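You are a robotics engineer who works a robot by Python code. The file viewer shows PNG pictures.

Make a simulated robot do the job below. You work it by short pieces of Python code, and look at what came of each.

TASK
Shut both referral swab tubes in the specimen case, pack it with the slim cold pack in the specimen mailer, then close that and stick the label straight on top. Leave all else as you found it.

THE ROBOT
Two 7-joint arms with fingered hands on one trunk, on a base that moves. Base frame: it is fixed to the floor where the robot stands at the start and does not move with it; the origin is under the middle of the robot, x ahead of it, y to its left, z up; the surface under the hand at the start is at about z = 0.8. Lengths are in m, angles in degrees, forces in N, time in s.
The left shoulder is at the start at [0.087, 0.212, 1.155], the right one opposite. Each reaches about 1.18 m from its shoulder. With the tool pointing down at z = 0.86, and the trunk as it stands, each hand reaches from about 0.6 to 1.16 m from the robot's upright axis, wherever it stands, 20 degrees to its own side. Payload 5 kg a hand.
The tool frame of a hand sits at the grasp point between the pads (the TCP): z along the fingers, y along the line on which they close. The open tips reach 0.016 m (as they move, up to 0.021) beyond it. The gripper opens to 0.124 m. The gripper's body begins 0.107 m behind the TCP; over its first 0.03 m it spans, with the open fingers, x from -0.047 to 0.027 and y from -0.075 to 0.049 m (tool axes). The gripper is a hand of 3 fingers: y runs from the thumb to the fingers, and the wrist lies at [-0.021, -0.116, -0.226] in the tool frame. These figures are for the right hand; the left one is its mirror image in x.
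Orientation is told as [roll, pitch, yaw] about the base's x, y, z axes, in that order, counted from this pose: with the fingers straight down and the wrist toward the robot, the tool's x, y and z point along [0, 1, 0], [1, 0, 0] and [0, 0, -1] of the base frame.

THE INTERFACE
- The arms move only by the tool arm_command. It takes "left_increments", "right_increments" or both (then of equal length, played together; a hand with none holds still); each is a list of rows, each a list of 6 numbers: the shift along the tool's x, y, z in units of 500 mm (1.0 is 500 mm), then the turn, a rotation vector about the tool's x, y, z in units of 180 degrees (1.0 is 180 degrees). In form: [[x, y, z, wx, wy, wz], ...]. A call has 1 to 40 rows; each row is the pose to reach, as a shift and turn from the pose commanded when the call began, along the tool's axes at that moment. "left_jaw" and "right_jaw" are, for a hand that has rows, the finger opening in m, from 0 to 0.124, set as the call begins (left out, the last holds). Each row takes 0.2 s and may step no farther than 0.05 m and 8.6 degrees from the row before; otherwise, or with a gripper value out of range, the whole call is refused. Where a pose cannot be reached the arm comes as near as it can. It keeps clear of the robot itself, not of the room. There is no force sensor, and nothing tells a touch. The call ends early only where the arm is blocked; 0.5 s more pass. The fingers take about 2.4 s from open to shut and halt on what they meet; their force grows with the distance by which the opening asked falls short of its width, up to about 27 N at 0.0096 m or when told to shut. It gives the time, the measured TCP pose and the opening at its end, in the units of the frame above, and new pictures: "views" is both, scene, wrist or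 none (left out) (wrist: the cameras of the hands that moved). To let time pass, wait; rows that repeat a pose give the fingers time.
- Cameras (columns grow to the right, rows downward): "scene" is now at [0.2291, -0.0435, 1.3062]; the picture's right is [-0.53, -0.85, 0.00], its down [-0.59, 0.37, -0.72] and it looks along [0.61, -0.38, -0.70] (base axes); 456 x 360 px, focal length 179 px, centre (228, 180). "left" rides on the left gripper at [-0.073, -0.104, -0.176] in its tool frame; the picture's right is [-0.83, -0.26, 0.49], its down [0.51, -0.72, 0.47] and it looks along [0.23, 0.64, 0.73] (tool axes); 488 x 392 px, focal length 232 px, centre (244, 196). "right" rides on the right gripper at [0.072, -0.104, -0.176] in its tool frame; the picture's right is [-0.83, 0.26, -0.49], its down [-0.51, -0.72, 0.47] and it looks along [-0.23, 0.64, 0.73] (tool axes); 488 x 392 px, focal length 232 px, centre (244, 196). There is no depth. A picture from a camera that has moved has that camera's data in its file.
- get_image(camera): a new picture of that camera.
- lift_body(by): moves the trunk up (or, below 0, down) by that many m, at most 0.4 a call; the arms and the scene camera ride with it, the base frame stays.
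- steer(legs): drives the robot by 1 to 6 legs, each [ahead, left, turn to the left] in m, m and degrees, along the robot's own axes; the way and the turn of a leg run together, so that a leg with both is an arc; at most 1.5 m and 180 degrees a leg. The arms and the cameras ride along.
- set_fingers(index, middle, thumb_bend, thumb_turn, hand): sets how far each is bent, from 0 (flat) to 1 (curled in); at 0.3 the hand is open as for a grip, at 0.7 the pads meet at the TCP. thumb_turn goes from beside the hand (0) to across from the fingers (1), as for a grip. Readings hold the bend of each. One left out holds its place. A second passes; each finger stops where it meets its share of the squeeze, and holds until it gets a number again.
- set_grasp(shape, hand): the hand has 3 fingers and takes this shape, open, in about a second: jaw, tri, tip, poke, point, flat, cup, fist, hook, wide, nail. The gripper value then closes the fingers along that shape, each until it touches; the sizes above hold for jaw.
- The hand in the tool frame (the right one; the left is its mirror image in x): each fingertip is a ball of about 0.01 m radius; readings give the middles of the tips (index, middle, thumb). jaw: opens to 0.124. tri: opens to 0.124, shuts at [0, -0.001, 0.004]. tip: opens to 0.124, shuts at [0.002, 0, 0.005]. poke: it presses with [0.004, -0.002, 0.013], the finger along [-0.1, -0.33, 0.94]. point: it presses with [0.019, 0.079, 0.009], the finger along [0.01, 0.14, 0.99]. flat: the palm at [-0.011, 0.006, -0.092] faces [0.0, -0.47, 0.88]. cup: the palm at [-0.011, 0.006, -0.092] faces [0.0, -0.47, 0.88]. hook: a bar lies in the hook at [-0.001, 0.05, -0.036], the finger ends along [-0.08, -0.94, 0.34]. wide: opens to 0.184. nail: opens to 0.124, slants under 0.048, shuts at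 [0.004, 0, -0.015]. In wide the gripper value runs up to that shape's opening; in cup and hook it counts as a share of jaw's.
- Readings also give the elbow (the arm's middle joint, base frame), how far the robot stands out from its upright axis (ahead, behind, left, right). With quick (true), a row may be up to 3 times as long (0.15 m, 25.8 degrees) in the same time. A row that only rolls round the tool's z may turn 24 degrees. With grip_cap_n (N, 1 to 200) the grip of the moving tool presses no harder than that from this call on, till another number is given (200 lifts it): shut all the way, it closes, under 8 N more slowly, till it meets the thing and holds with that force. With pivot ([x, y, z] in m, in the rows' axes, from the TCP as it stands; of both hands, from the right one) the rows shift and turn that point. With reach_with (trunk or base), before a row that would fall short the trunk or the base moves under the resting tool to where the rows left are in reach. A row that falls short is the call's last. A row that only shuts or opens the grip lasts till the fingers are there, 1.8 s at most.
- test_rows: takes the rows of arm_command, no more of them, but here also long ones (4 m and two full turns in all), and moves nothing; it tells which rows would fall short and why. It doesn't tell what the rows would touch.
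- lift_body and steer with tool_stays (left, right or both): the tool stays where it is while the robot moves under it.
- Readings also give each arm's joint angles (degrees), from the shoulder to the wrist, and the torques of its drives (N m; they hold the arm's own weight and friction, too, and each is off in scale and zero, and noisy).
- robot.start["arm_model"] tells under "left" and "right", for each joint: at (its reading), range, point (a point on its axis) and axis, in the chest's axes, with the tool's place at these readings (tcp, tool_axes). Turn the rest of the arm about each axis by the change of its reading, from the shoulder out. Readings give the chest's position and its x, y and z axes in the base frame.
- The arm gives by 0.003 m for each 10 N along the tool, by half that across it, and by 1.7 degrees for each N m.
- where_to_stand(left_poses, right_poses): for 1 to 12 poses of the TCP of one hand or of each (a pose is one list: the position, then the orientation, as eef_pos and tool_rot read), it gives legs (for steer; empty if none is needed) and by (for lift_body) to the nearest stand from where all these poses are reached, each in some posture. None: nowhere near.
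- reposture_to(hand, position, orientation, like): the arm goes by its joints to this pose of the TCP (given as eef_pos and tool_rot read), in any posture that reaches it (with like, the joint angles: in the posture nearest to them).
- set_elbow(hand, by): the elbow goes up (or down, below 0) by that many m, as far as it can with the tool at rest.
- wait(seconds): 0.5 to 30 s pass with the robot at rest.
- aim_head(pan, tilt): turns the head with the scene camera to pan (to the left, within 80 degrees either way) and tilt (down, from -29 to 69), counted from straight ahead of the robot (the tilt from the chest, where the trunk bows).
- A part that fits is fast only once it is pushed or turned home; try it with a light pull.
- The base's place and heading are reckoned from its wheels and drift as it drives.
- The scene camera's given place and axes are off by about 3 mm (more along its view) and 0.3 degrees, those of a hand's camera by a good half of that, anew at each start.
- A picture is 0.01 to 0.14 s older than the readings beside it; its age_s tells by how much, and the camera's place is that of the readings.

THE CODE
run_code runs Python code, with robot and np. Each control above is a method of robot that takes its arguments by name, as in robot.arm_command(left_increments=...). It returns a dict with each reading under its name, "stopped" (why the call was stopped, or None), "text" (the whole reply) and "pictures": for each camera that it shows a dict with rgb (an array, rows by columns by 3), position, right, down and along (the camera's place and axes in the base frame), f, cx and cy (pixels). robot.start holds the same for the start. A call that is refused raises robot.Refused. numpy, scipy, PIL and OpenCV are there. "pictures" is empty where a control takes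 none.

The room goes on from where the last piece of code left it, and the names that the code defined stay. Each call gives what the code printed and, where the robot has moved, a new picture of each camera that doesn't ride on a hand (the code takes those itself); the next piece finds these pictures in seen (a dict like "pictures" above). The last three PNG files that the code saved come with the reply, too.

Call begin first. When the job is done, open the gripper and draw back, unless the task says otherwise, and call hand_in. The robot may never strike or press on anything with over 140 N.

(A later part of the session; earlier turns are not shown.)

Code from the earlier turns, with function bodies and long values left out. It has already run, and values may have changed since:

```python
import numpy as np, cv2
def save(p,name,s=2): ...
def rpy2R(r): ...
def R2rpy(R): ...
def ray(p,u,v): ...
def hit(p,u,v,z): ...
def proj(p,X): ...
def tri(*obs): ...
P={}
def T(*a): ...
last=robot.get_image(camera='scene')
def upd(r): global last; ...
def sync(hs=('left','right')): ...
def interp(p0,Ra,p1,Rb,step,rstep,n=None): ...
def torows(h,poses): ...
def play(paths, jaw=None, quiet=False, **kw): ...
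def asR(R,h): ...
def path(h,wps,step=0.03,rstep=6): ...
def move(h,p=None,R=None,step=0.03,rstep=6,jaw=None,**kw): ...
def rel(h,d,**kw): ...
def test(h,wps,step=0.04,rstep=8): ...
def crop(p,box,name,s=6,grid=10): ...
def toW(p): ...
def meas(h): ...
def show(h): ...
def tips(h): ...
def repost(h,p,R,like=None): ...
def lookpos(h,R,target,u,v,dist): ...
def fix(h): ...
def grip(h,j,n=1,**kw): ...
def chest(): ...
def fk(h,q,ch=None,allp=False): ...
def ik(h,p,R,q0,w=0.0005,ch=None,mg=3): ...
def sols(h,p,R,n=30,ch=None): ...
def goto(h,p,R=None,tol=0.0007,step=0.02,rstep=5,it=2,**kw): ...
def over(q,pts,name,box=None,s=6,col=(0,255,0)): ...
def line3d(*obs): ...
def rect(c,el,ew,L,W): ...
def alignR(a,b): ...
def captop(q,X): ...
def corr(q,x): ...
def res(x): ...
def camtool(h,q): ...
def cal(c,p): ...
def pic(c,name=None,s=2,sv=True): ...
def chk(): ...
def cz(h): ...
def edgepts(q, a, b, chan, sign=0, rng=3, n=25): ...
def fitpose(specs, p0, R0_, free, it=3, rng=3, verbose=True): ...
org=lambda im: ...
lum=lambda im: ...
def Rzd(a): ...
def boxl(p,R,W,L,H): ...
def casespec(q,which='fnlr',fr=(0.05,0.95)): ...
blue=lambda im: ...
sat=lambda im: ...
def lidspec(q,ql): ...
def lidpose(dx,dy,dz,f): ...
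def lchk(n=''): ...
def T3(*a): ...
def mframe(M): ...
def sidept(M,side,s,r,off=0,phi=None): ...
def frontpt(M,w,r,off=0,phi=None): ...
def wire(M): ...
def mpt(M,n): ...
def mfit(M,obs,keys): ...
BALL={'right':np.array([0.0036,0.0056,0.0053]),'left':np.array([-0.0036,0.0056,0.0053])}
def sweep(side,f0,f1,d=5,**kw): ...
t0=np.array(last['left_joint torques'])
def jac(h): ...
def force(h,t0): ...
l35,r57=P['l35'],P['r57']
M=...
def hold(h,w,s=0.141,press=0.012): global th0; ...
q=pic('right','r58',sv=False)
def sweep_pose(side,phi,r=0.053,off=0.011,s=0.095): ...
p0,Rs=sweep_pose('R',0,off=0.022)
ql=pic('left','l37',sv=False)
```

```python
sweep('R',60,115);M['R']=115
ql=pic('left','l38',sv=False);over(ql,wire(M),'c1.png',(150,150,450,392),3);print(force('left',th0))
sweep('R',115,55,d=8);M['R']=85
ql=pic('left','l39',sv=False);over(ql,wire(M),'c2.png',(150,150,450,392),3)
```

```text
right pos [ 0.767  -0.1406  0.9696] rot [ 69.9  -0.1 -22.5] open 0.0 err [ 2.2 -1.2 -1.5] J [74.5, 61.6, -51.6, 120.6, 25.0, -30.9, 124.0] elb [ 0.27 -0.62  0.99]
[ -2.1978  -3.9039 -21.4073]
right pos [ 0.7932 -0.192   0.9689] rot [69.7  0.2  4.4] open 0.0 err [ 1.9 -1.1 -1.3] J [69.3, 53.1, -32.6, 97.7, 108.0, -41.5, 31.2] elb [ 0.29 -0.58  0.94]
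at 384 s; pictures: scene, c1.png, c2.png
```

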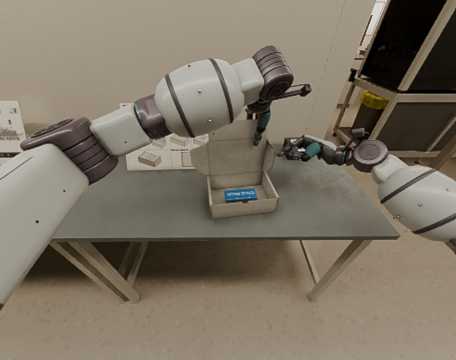

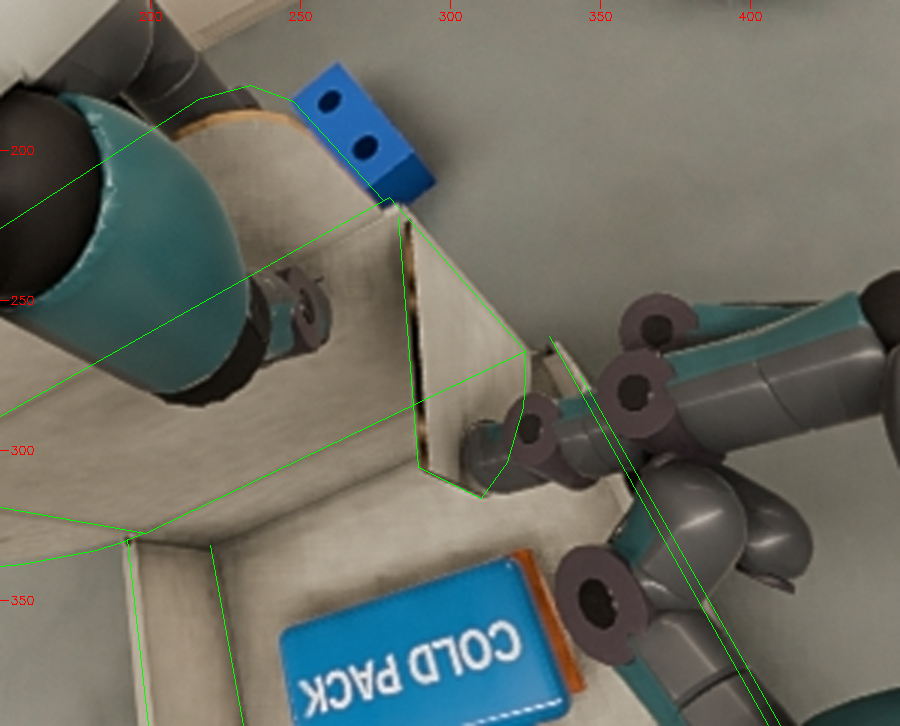

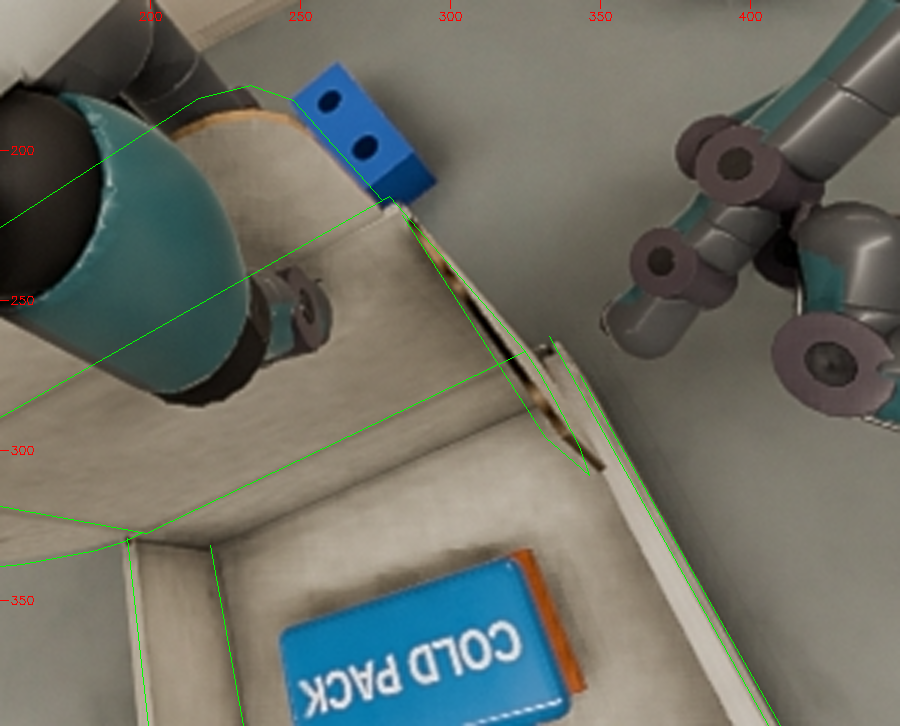

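```python
upd(robot.wait(seconds=6))
M['R']=80;ql=pic('left','l40',sv=False);over(ql,wire(M),'c1.png',(250,200,380,330),6)
sweep('R',55,100,d=8);sweep('R',100,127,d=4);M['R']=127
ql=pic('left','l41',sv=False);over(ql,wire(M),'c2.png',(220,200,380,340),5)
sweep('R',127,70,d=8);M['R']=92
ql=pic('left','l42',sv=False);over(ql,wire(M),'c3.png',(250,200,380,330),6)
```

```text
right pos [ 0.7674 -0.1552  0.9717] rot [ 70.    0.3 -15.5] open 0.0 err [ 1.2 -0.9  0.6] J [64.1, 57.6, -36.0, 116.2, 53.2, -28.7, 90.6] elb [ 0.26 -0.6   0.95]
right pos [ 0.7689 -0.1302  0.971 ] rot [ 69.9  -0.1 -27.5] open 0.0 err [ 2.5 -2.7  0.1] J [57.5, 47.0, -28.1, 122.9, 26.7, -44.9, 107.7] elb [ 0.26 -0.55  0.87]
right pos [ 0.7839 -0.1841  0.9716] rot [70.   0.2 -2.1] open 0.0 err [ 4.  -3.1  0.9] J [75.3, 61.1, -46.6, 104.4, 105.0, -26.2, 41.6] elb [ 0.28 -0.62  1.  ]
at 396 s; pictures: scene, c1.png, c2.png, c3.png
```

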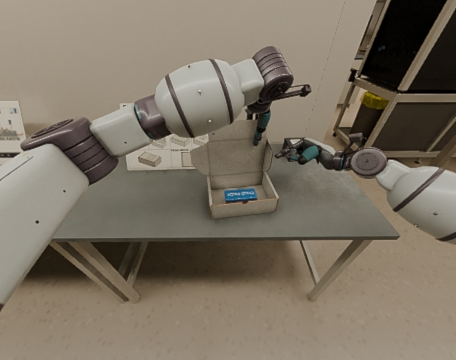

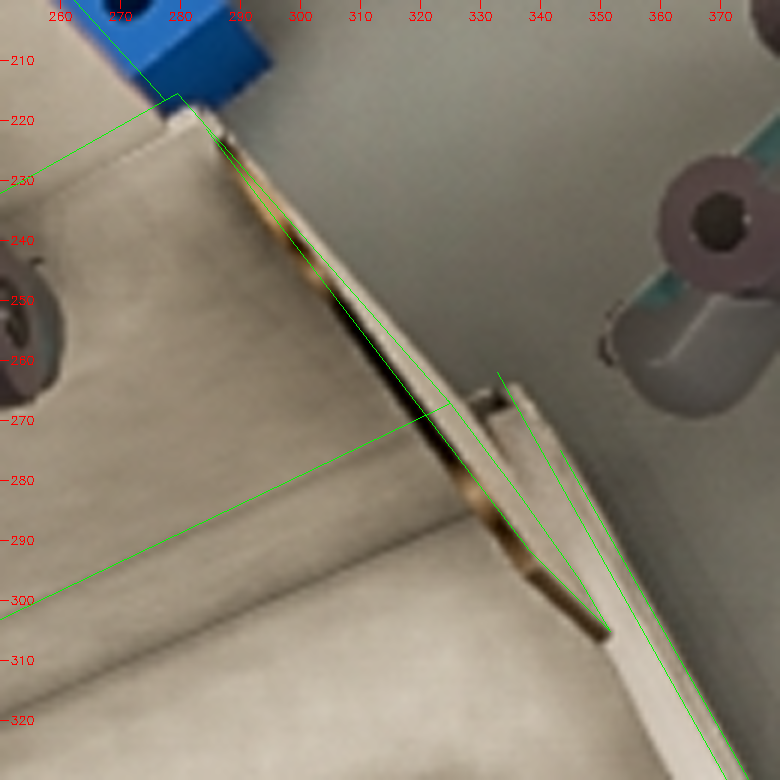

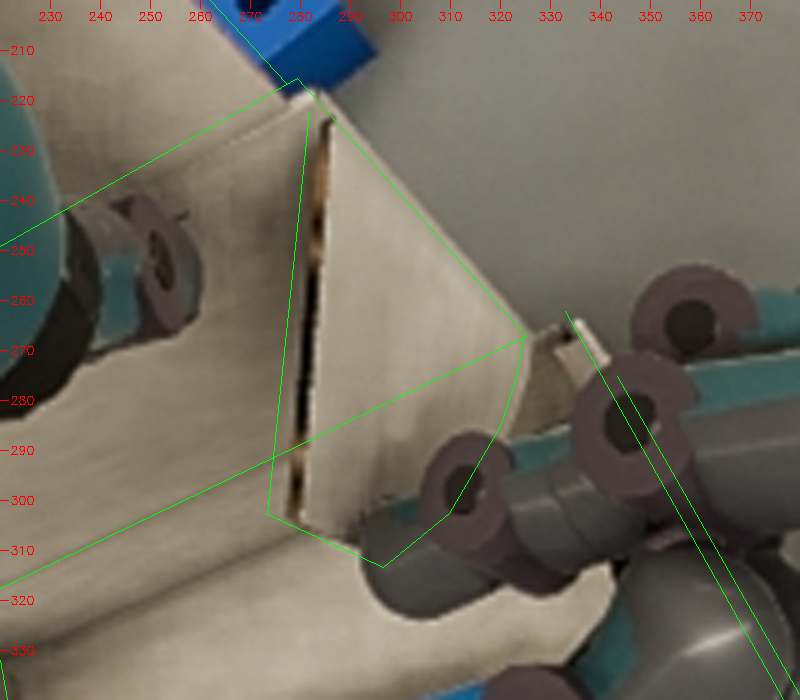

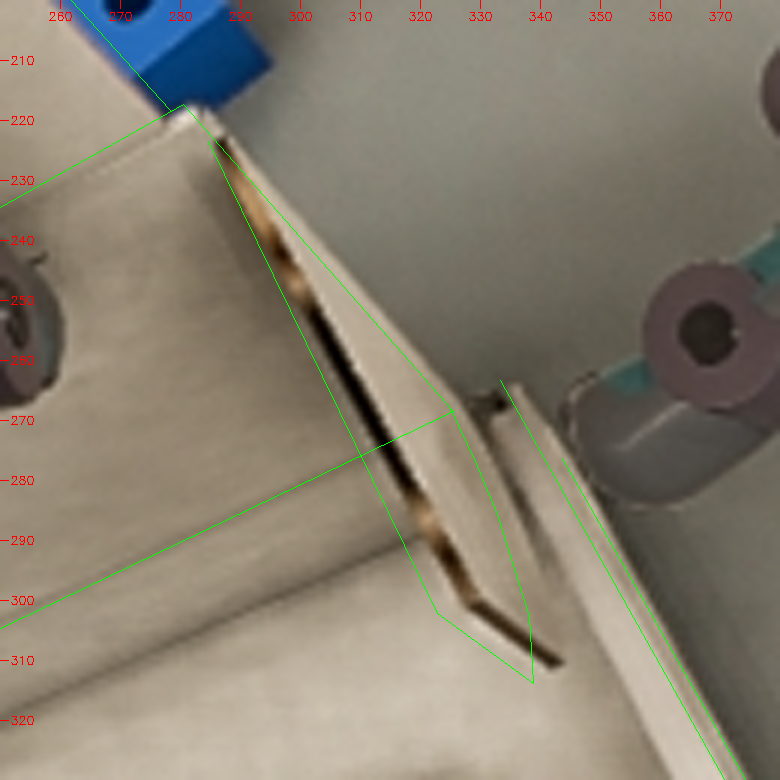

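```python
def sweep_pose(side,phi,r=0.053,off=0.011,s=0.095):
    h='right' if side=='R' else 'left';sg=1 if side=='R' else -1
    R=rpy2R([sg*68,0,M['yaw']+sg*(2-max(0,phi-40)*0.3)])
    return sidept(M,side,s,r,off,phi)-R@BALL[h],R
fix('right')
sweep('R',70,100,d=8,r=0.05);sweep('R',100,133,d=4,r=0.05);M['R']=133
ql=pic('left','l43',sv=False);over(ql,wire(M),'c2.png',(220,200,380,340),5)
sweep('R',133,70,d=8,r=0.05);M['R']=93
ql=pic('left','l44',sv=False);over(ql,wire(M),'c3.png',(250,200,380,330),6)
```

```text
right pos [ 0.7679 -0.1571  0.9711] rot [67.9 -0.1 -6.5] open 0.0 err [-2.1 -1.6 -0.1] J [79.5, 63.3, -53.6, 111.2, 80.0, -21.4, 68.3] elb [ 0.27 -0.62  1.02]
right pos [ 0.7695 -0.1271  0.9712] rot [ 67.8  -0.3 -16.4] open 0.0 err [-1.9 -1.8  0.4] J [69.5, 56.7, -42.3, 117.9, 43.1, -32.0, 100.5] elb [ 0.28 -0.6   0.95]
right pos [ 0.7816 -0.1814  0.9706] rot [67.6 -0.1  2.4] open 0.0 err [-1.4 -1.4 -0.2] J [80.1, 61.4, -51.3, 102.2, 112.7, -29.3, 32.9] elb [ 0.29 -0.62  1.01]
at 403 s; pictures: scene, c2.png, c3.png
```

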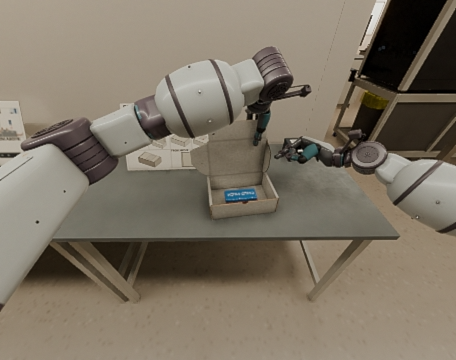

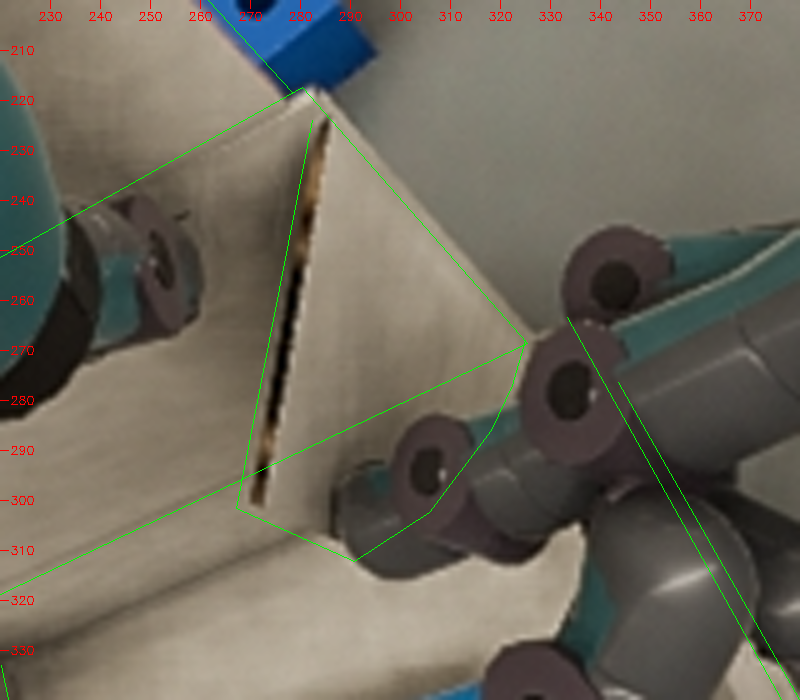

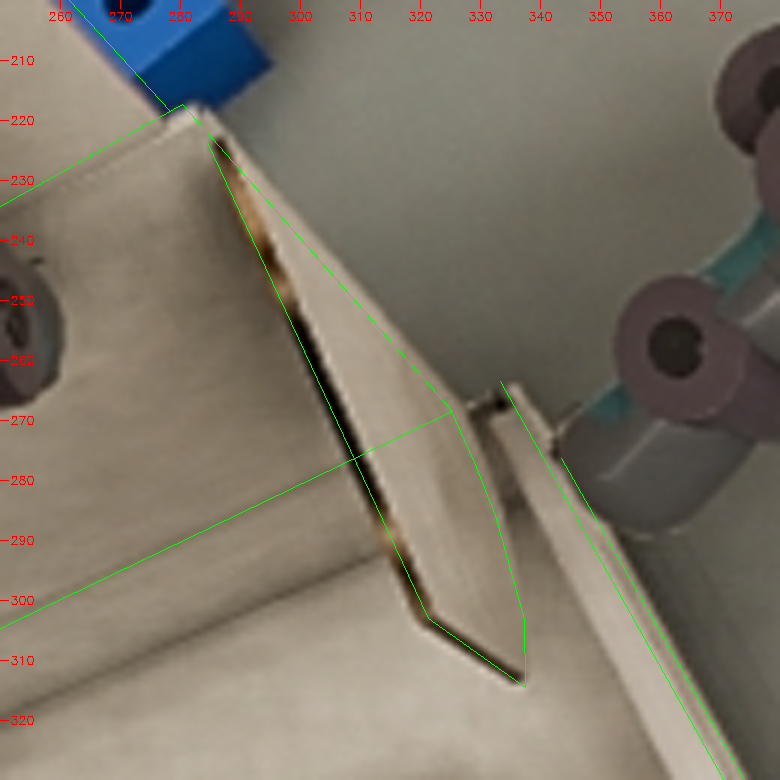

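```python
M['R']=94
rel('right',[-0.02,-0.10,0.04],step=0.02,quiet=True)
rel('left',[0,0,0.011],step=0.003,quiet=True);grip('left',0.045,2)
rel('left',[0,0,0.125],step=0.02,quiet=True)
play({'left':path('left',[([0.76,0.27,1.13],[-20,0,0]),([0.76,0.29,1.02],[-55,0,-5])],0.03)})
upd(robot.set_grasp(shape='jaw',hand='right'));upd(robot.set_grasp(shape='poke',hand='left'));print(last['left_fingertips'])
fix('right');fix('left')
play({'right':path('right',[([0.76,-0.30,1.14],[20,0,5]),([0.80,0.0,1.15],[0,0,9])],0.03)},jaw=0.05)
ql=pic('left','l45',sv=False);q=pic('right','r59',sv=False);over(ql,wire(M),'c1.png',(230,80,488,392),3);over(q,wire(M),'c2.png',(60,150,360,392),3)
```

```text
left open 0.0457 jaw [0.56, 0.55, 0.55, 1.0] [[-0.0091, 0.0323, 0.0052], [0.0167, 0.0324, 0.0053], [0.0003, -0.0344, 0.0032]]
left pos [0.7608 0.2894 1.0184] rot [-54.7   0.2  -5. ] open 0.0457 err [ 0.8 -0.6 -1.6] J [77.9, 66.8, -37.4, 100.6, 109.3, -48.8, 29.9] elb [0.25 0.65 1.04]
[[-0.003, 0.008, 0.0058], [0.0123, -0.0037, -0.0516], [-0.0139, -0.0006, -0.0448]]
right pos [0.8006 0.001  1.1465] rot [0.  0.2 9.2] open 0.0504 err [ 0.6  1.  -3.5] J [125.2, 28.7, -68.4, 97.3, 64.2, -92.1, 54.2] elb [ 0.52 -0.41  1.2 ]
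at 421 s; pictures: scene, c1.png, c2.png
```

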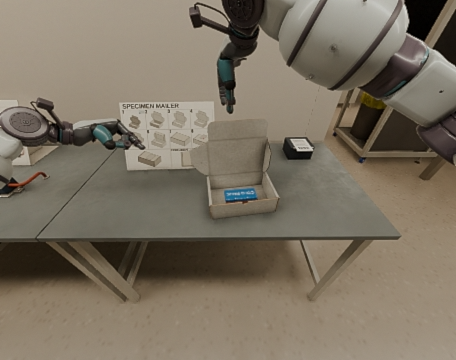

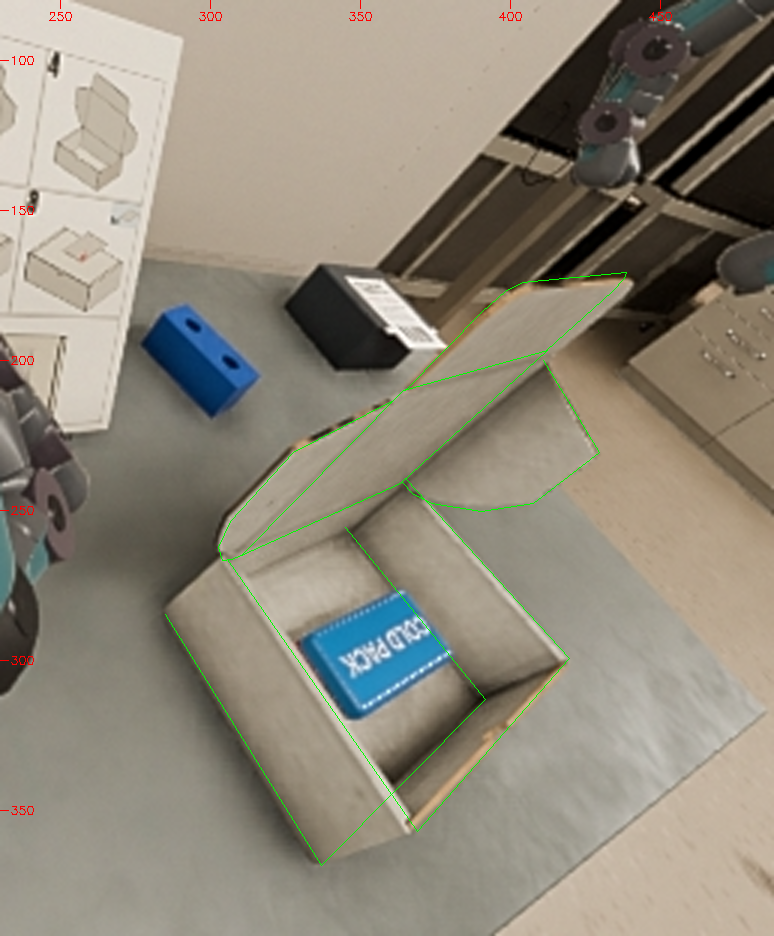

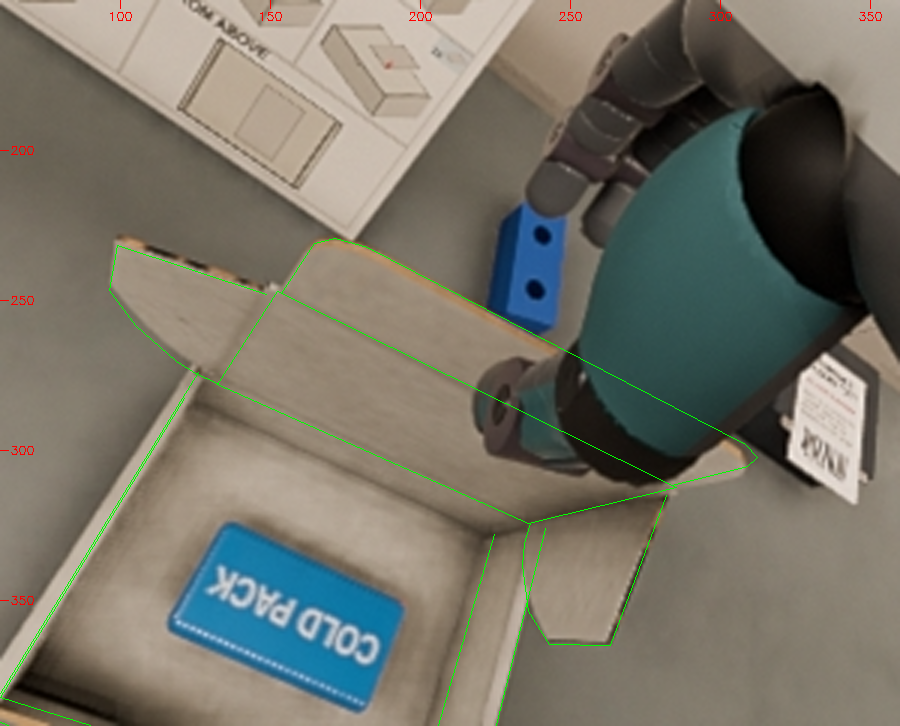

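```python
o,l,y,m,_=mframe(M);move('right',o+0.141*l+0.063*y+[0,0,0.12],[0,0,M['yaw']],quiet=True)
hold('right',0.063)
def sweep_pose(side,phi,r=0.052,off=0.011,s=0.095):
    h='right' if side=='R' else 'left';sg=1 if side=='R' else -1
    R=rpy2R([sg*68,0,-8+max(0,phi-40)*0.28])
    return sidept(M,side,s,r,off,phi)-R@BALL[h],R
BALL['left']=np.array([-0.0033,0.007,0.0055])
fix('left');p0,Rs=sweep_pose('L',0,off=0.024);move('left',p0+[0,0.06,0.01],Rs,step=0.015,quiet=True);goto('left',p0,Rs,step=0.01)
q=pic('right','r60',sv=False);over(q,wire(M),'c1.png',(40,130,340,392),3)
sweep('L',0,60);M['L']=60
q=pic('right','r61',sv=False);over(q,wire(M),'c2.png',(40,130,340,392),3);print(force('right',th0))
```

```text
right pos [0.8035 0.0265 1.0438] rot [0.2 0.  9.6] open 0.0504 err [ 1.3 -0.3 -2. ] J [118.3, 28.0, -72.3, 100.0, 57.4, -86.9, 57.9] elb [ 0.53 -0.41  1.15]
right open 0.0 jaw [0.7, 0.71, 0.7, 1.0] [[0.0062, 0.0064, 0.0053], [-0.0161, 0.0079, 0.0035], [-0.0012, -0.0098, 0.0028]]
right pos [0.804  0.0272 1.0182] rot [ 0.5 -0.5  9.6] open 0.0 err [ 1.7  0.3 10.4] J [116.8, 28.6, -73.8, 100.7, 55.6, -84.9, 59.1] elb [ 0.52 -0.41  1.13]
[ -0.7562   0.7804 -17.476 ]
left pos [0.8002 0.1299 0.9671] rot [-68.3   0.4  -8.1] open 0.0001 err [-0.1 -0.4 -0.5] J [77.2, 50.7, -42.8, 97.2, 106.7, -39.4, 33.0] elb [0.33 0.57 0.96]
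left pos [0.7394 0.1044 0.9736] rot [-68.2  -0.1  -2.4] open 0.0001 err [-0.4  1.5  2.7] J [76.1, 58.1, -48.5, 111.8, 90.0, -27.4, 54.9] elb [0.29 0.6  0.99]
[  0.259    1.6547 -17.4858]
at 440 s; pictures: scene, c1.png, c2.png
```

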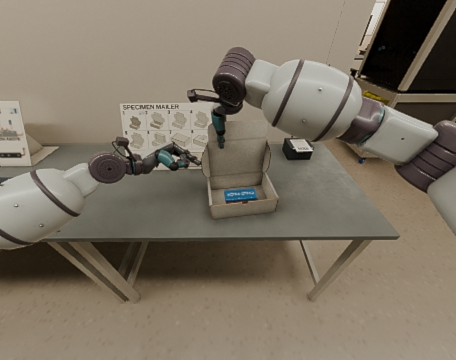

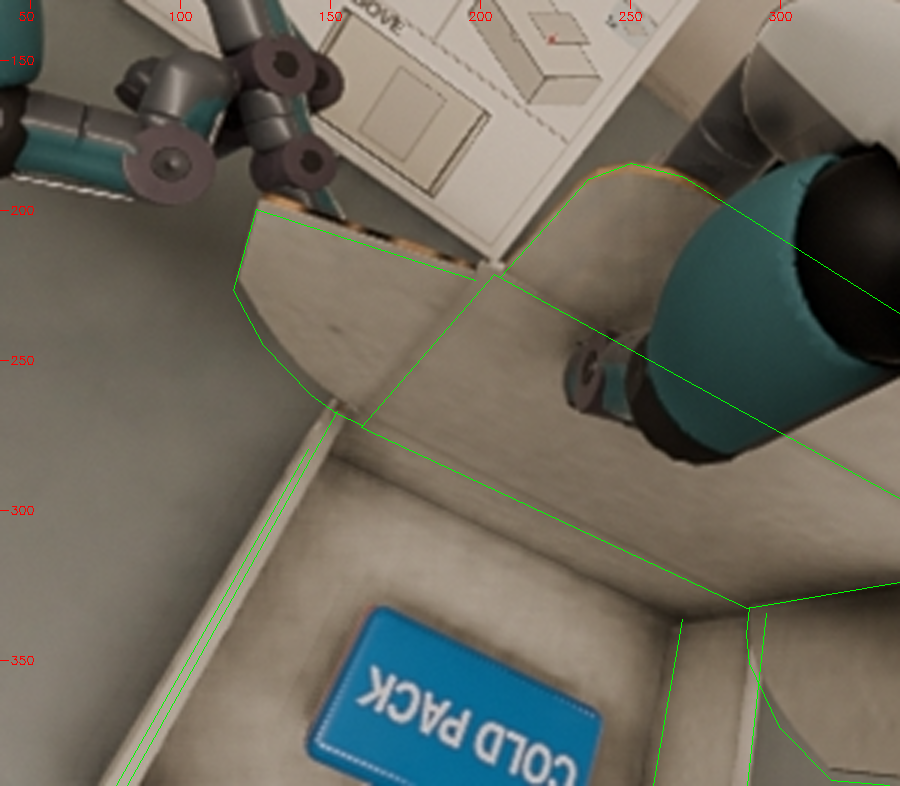

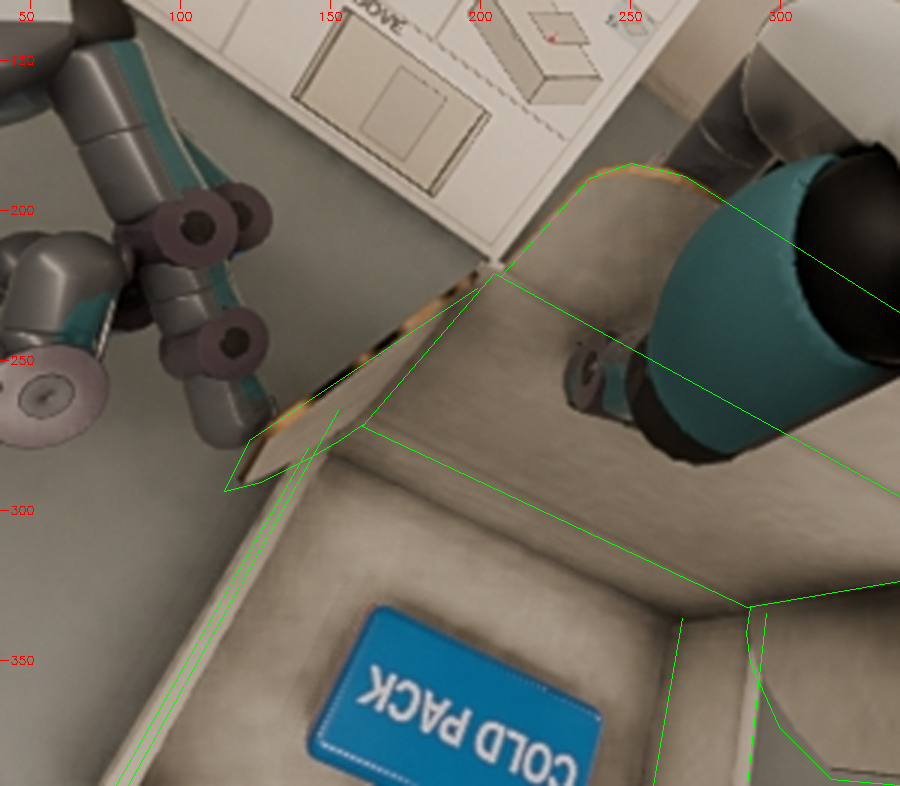

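```python
sweep('L',60,122,r=0.046);M['L']=122
q=pic('right','r62',sv=False);over(q,wire(M),'c1.png',(110,200,270,350),5)
sweep('L',122,65,d=8,r=0.046);M['L']=92
q=pic('right','r63',sv=False);over(q,wire(M),'c2.png',(110,200,240,330),6)
```

```text
left pos [0.7408 0.0498 0.9726] rot [-68.2  -0.1  14.9] open 0.0001 err [-0.6 -0.   1.4] J [66.6, 47.7, -39.5, 122.4, 35.9, -40.8, 102.2] elb [0.3  0.55 0.91]
left pos [0.7423 0.0956 0.9723] rot [-68.2  -0.1  -0.5] open 0.0001 err [-0.8 -1.6  1.5] J [80.0, 59.2, -53.9, 112.9, 84.1, -24.0, 62.4] elb [0.3  0.61 1.  ]
at 445 s; pictures: scene, c1.png, c2.png
```

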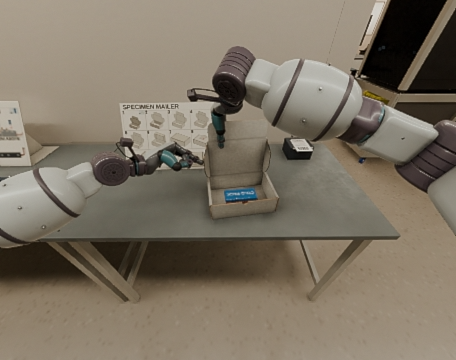

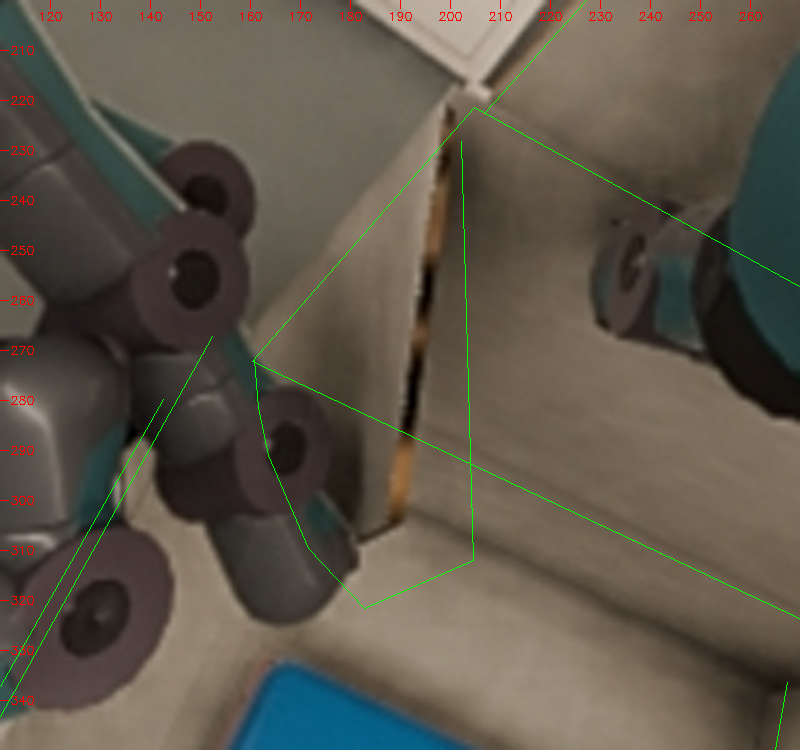

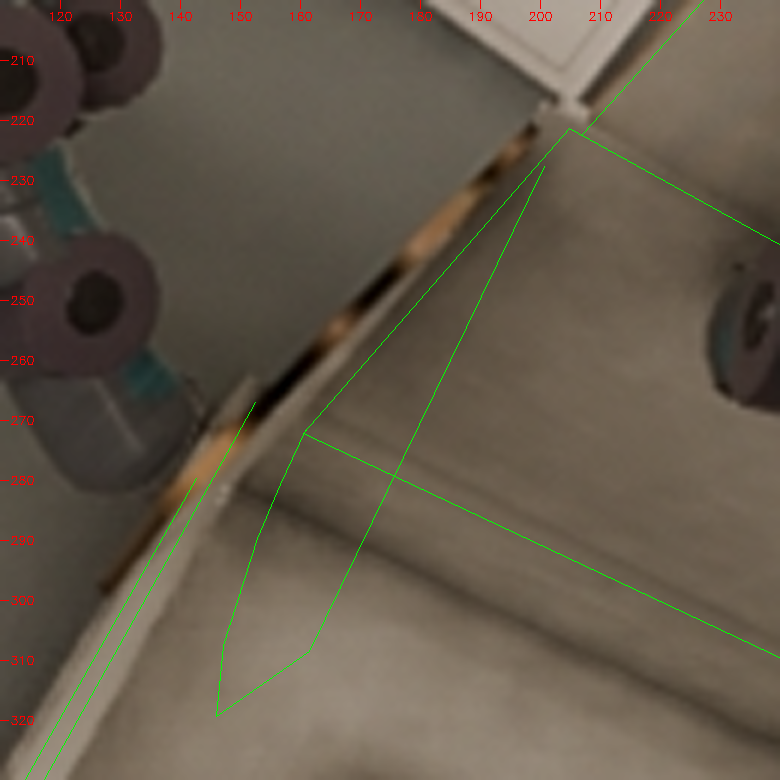

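```python
r62,r63,r60=P['r62'],P['r63'],P['r60']
M['L']=113
Mb=mfit(M,[(r62,'lidL',203.5,218.3),(r63,'BLt',151.3,262.7),(r62,('L',0.12,0.066),189,304),(r62,('R',0.065,0.066),316.5,386.5)],['x','y','L'])
Mc=mfit(Mb,[(r63,('L',0.12,0.066),139,282),(r63,('L',0.065,0.066),127.5,298.5)],['L'])
M['x'],M['y']=Mb['x'],Mb['y']
sweep('L',65,105,d=8,r=0.046);sweep('L',105,133,d=4,r=0.046);M['L']=130
q=pic('right','r64',sv=False);over(q,wire(M),'c1.png',(110,200,270,350),5)
sweep('L',133,70,d=8,r=0.046);M['L']=93
q=pic('right','r65',sv=False);over(q,wire(M),'c2.png',(110,200,240,330),6)
```

```text
{'x': 0.8075, 'y': -0.0343, 'z': 0.875, 'yaw': 9.5674, 'th': 93.0103, 'R': 94.0, 'L': 110.5565, 'F': 0.0} [-0.6 -2.5  1.7  1.1 -0.   3.8 -0.1 -1.1]
{'x': 0.8075, 'y': -0.0343, 'z': 0.875, 'yaw': 9.5674, 'th': 93.0103, 'R': 94.0, 'L': 72.5983, 'F': 0.0} [-2.3  4.2 -1.8  2.7]
left pos [0.7401 0.0655 0.9737] rot [-68.2   0.1  10.1] open 0.0001 err [-0.6 -0.5  2.3] J [72.2, 53.8, -46.0, 120.1, 45.6, -32.8, 97.8] elb [0.3  0.58 0.95]
left pos [0.749  0.0455 0.9708] rot [-68.1   0.1  18.3] open 0.0001 err [-0.7  1.4 -0.2] J [68.2, 47.2, -41.9, 122.8, 29.4, -43.0, 108.9] elb [0.31 0.55 0.9 ]
left pos [0.7449 0.0939 0.9726] rot [-68.4   0.2   0.3] open 0.0001 err [ 0.2 -1.6  1.7] J [83.3, 59.8, -58.3, 112.8, 81.4, -22.0, 66.9] elb [0.3  0.61 1.01]
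at 451 s; pictures: scene, c1.png, c2.png
```

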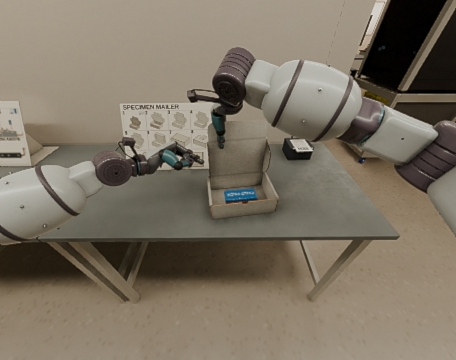

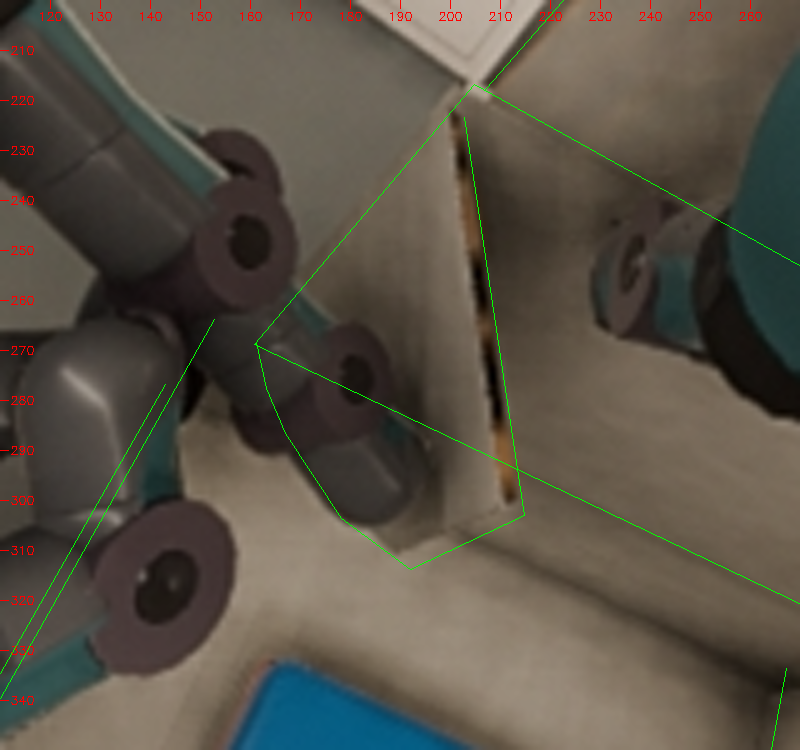

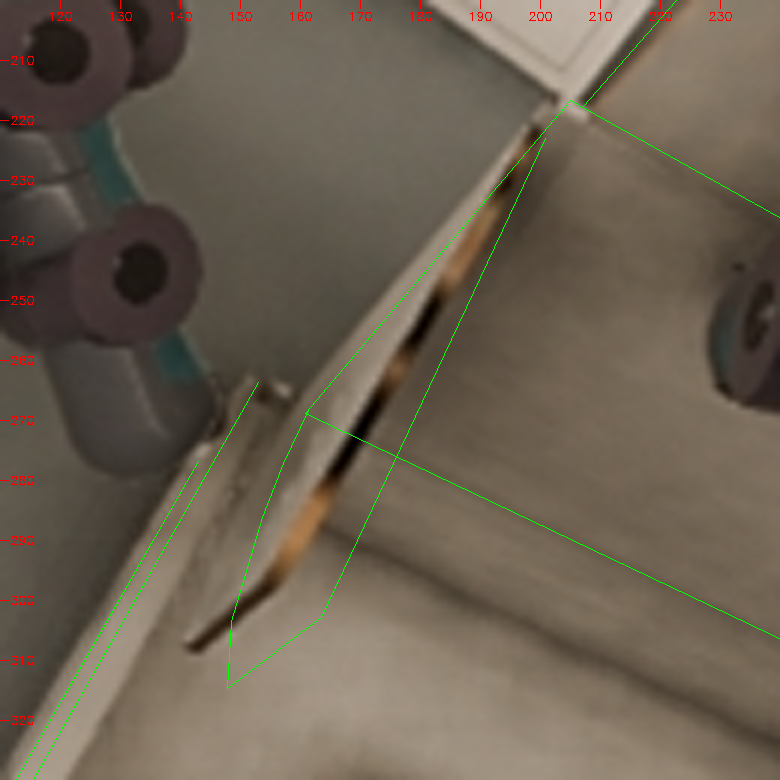

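```python
sweep('L',70,115,d=8,r=0.046);sweep('L',115,140,d=4,r=0.046);M['L']=136
q=pic('right','r66',sv=False);over(q,wire(M),'c1.png',(110,200,270,350),5)
sweep('L',140,70,d=8,r=0.046);M['L']=93
q=pic('right','r67',sv=False);over(q,wire(M),'c2.png',(110,200,240,330),6)
```

```text
left pos [0.7431 0.0583 0.9722] rot [-68.1   0.   13.1] open 0.0001 err [0.4 0.6 0.9] J [72.3, 52.5, -46.9, 121.3, 37.5, -35.4, 105.4] elb [0.3  0.57 0.95]
left pos [0.7536 0.0392 0.9715] rot [-68.2   0.1  20.1] open 0.0001 err [ 0.1 -0.4  0.6] J [69.9, 46.7, -44.3, 123.0, 25.3, -44.9, 113.5] elb [0.32 0.54 0.91]
left pos [0.745  0.0943 0.9705] rot [-68.3   0.1   0.5] open 0.0001 err [ 0.3 -1.2 -0.4] J [87.1, 61.2, -63.4, 113.1, 81.1, -19.3, 68.5] elb [0.3  0.62 1.03]
at 458 s; pictures: scene, c1.png, c2.png
```

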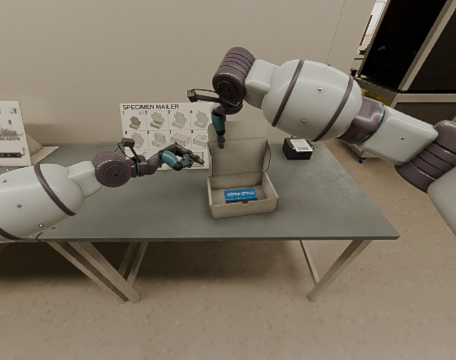

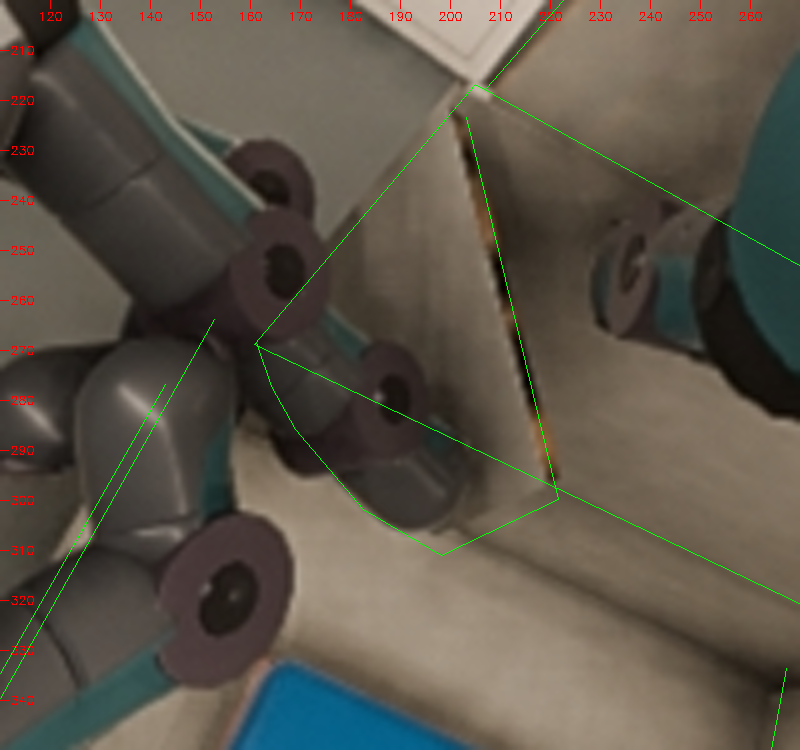

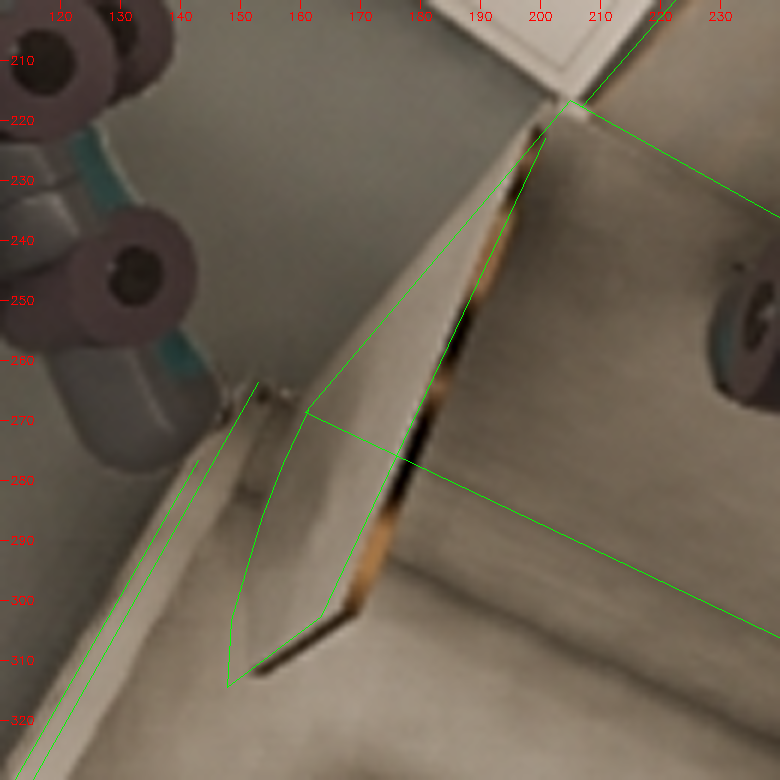

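```python
M['L']=97
fix('left');move('left',[0.72,0.22,0.96],[-62,0,5],step=0.02,quiet=True)
upd(robot.set_grasp(shape='wide',hand='left'));fix('left')
grip('left',0.152,2);grip('left',0.184,2)
o,l,y,m,Rb=mframe(M);Rw=rpy2R([-60,0,M['yaw']])
gw=o+Rb@[-0.076,0.09,-0.030]-Rw@[0.002,0,-0.008];print(gw)
test('left',[(gw+y*0.09+[0,0,0.01],Rw),(gw,Rw)])
goto('left',gw+y*0.075+[0,0,0.01],Rw,step=0.015)
ql=pic('left','l46',sv=False);over(ql,wire(M),'c1.png',s=2);s=pic('scene','s9',sv=False);crop(s,(130,110,300,240),'c2.png',6)
```

```text
left open 0.1521 wide [0.25, 0.24, 0.0, 1.0] [[-0.0072, 0.0851, -0.0046], [0.0149, 0.0859, -0.0032], [0.0, -0.0859, -0.0062]]
left open 0.1833 wide [0.15, 0.16, 0.0, 1.0] [[-0.0081, 0.1014, -0.0194], [0.0152, 0.1005, -0.0179], [0.0005, -0.1027, -0.019]]
[0.7189 0.034  0.8427]
every row is in reach
left fingertips at the last pose, as now bent (base frame): [[0.796, -0.19, 0.858], [0.798, -0.18, 0.838], [0.595, -0.157, 0.851]]
left pos [0.7046 0.1063 0.8532] rot [-60.    0.    9.7] open 0.1833 err [-1.9 -1.6  0.5] J [67.7, 60.2, -53.9, 119.4, 37.6, -25.9, 98.0] elb [0.26 0.61 0.96]
at 468 s; pictures: scene, c1.png, c2.png
```

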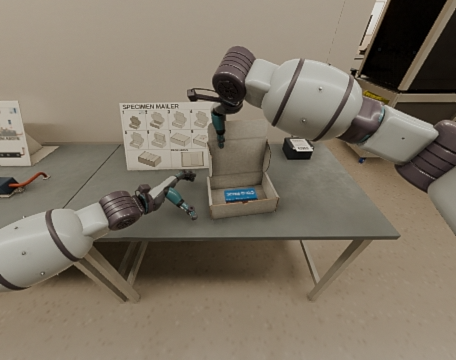

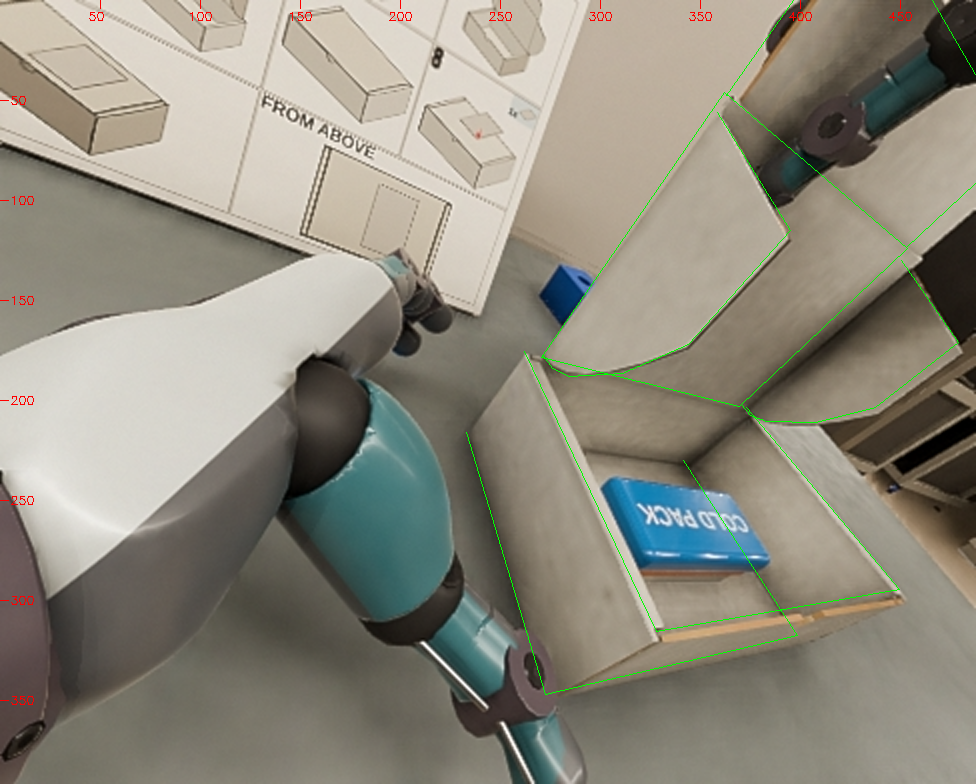

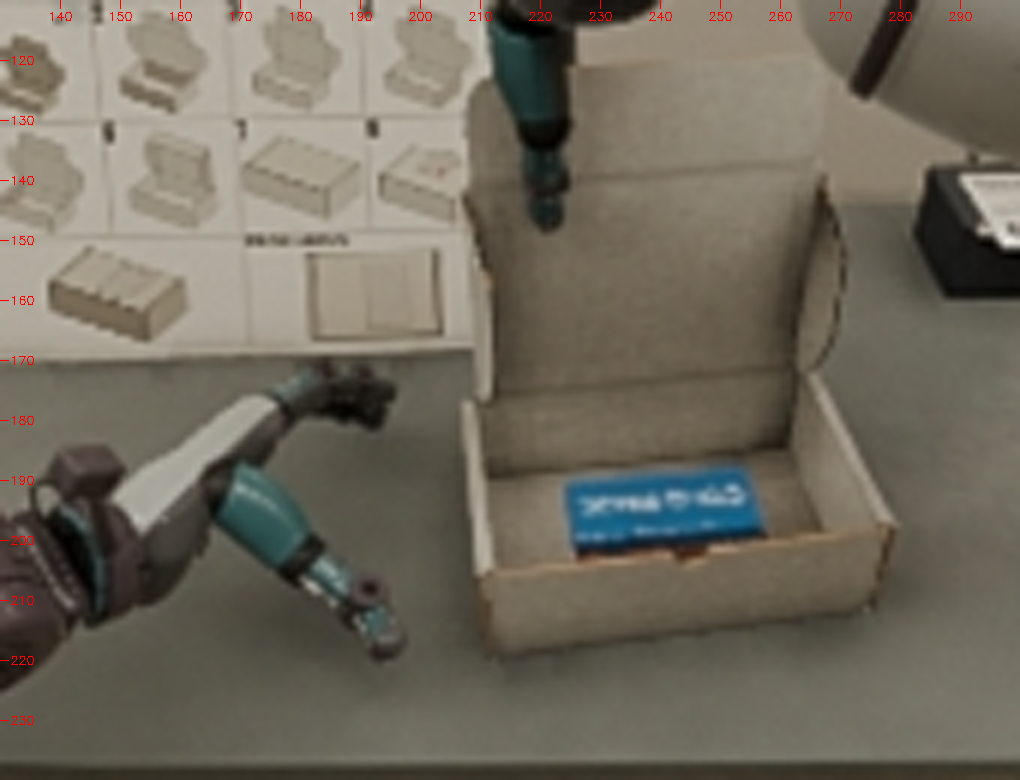

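```python
move('left',gw+y*0.13+[0,0,0.07],rpy2R([-45,0,M['yaw']]),step=0.015,quiet=True)
upd(robot.set_grasp(shape='jaw',hand='left'));fix('left');grip('left',0.098,3)
ft=np.array(last['left_fingertips']);iT=np.array([-0.0087,ft[0][1],0.0047]);tT=np.array([0,ft[2][1],0.003])
def wallpose(M,dz=0,dy=0):
    o,l,y,m,Rb=mframe(M);D=np.linalg.norm(iT-tT)
    a=o+Rb@[-0.076+D/2,0.1175+dy,0.009+dz];b=o+Rb@[-0.076-D/2,0.1195+dy,0.012+dz]
    R=rpy2R([-40,0,M['yaw']]);R=alignR(R@(iT-tT),a-b)@R
    return (a+b)/2-R@(iT+tT)/2,R
pw,Rw=wallpose(M,0.012,0.002);print(pw,R2rpy(Rw))
move('left',pw+[0,0.03,0.02],Rw,step=0.015,quiet=True);goto('left',pw,Rw,step=0.008)
ql=pic('left','l47',sv=False);over(ql,wire(M),'c1.png',s=2);q=pic('right','r68',sv=False);over(q,wire(M),'c2.png',(0,180,280,392),4)
```

```text
left open 0.0984 jaw [0.38, 0.38, 0.38, 0.98] [[-0.008, 0.0586, 0.0049], [0.0154, 0.0589, 0.0057], [0.0002, -0.0599, 0.0037]]
[0.712  0.0777 0.8976] [-39.7852   3.5084  12.3551]
left pos [0.7124 0.0774 0.8966] rot [-40.1   3.9  12.5] open 0.0986 err [ 0.5 -0.3 -1. ] J [85.0, 53.9, -59.7, 122.9, 44.1, -58.6, 94.9] elb [0.34 0.58 1.  ]
at 476 s; pictures: scene, c1.png, c2.png
```

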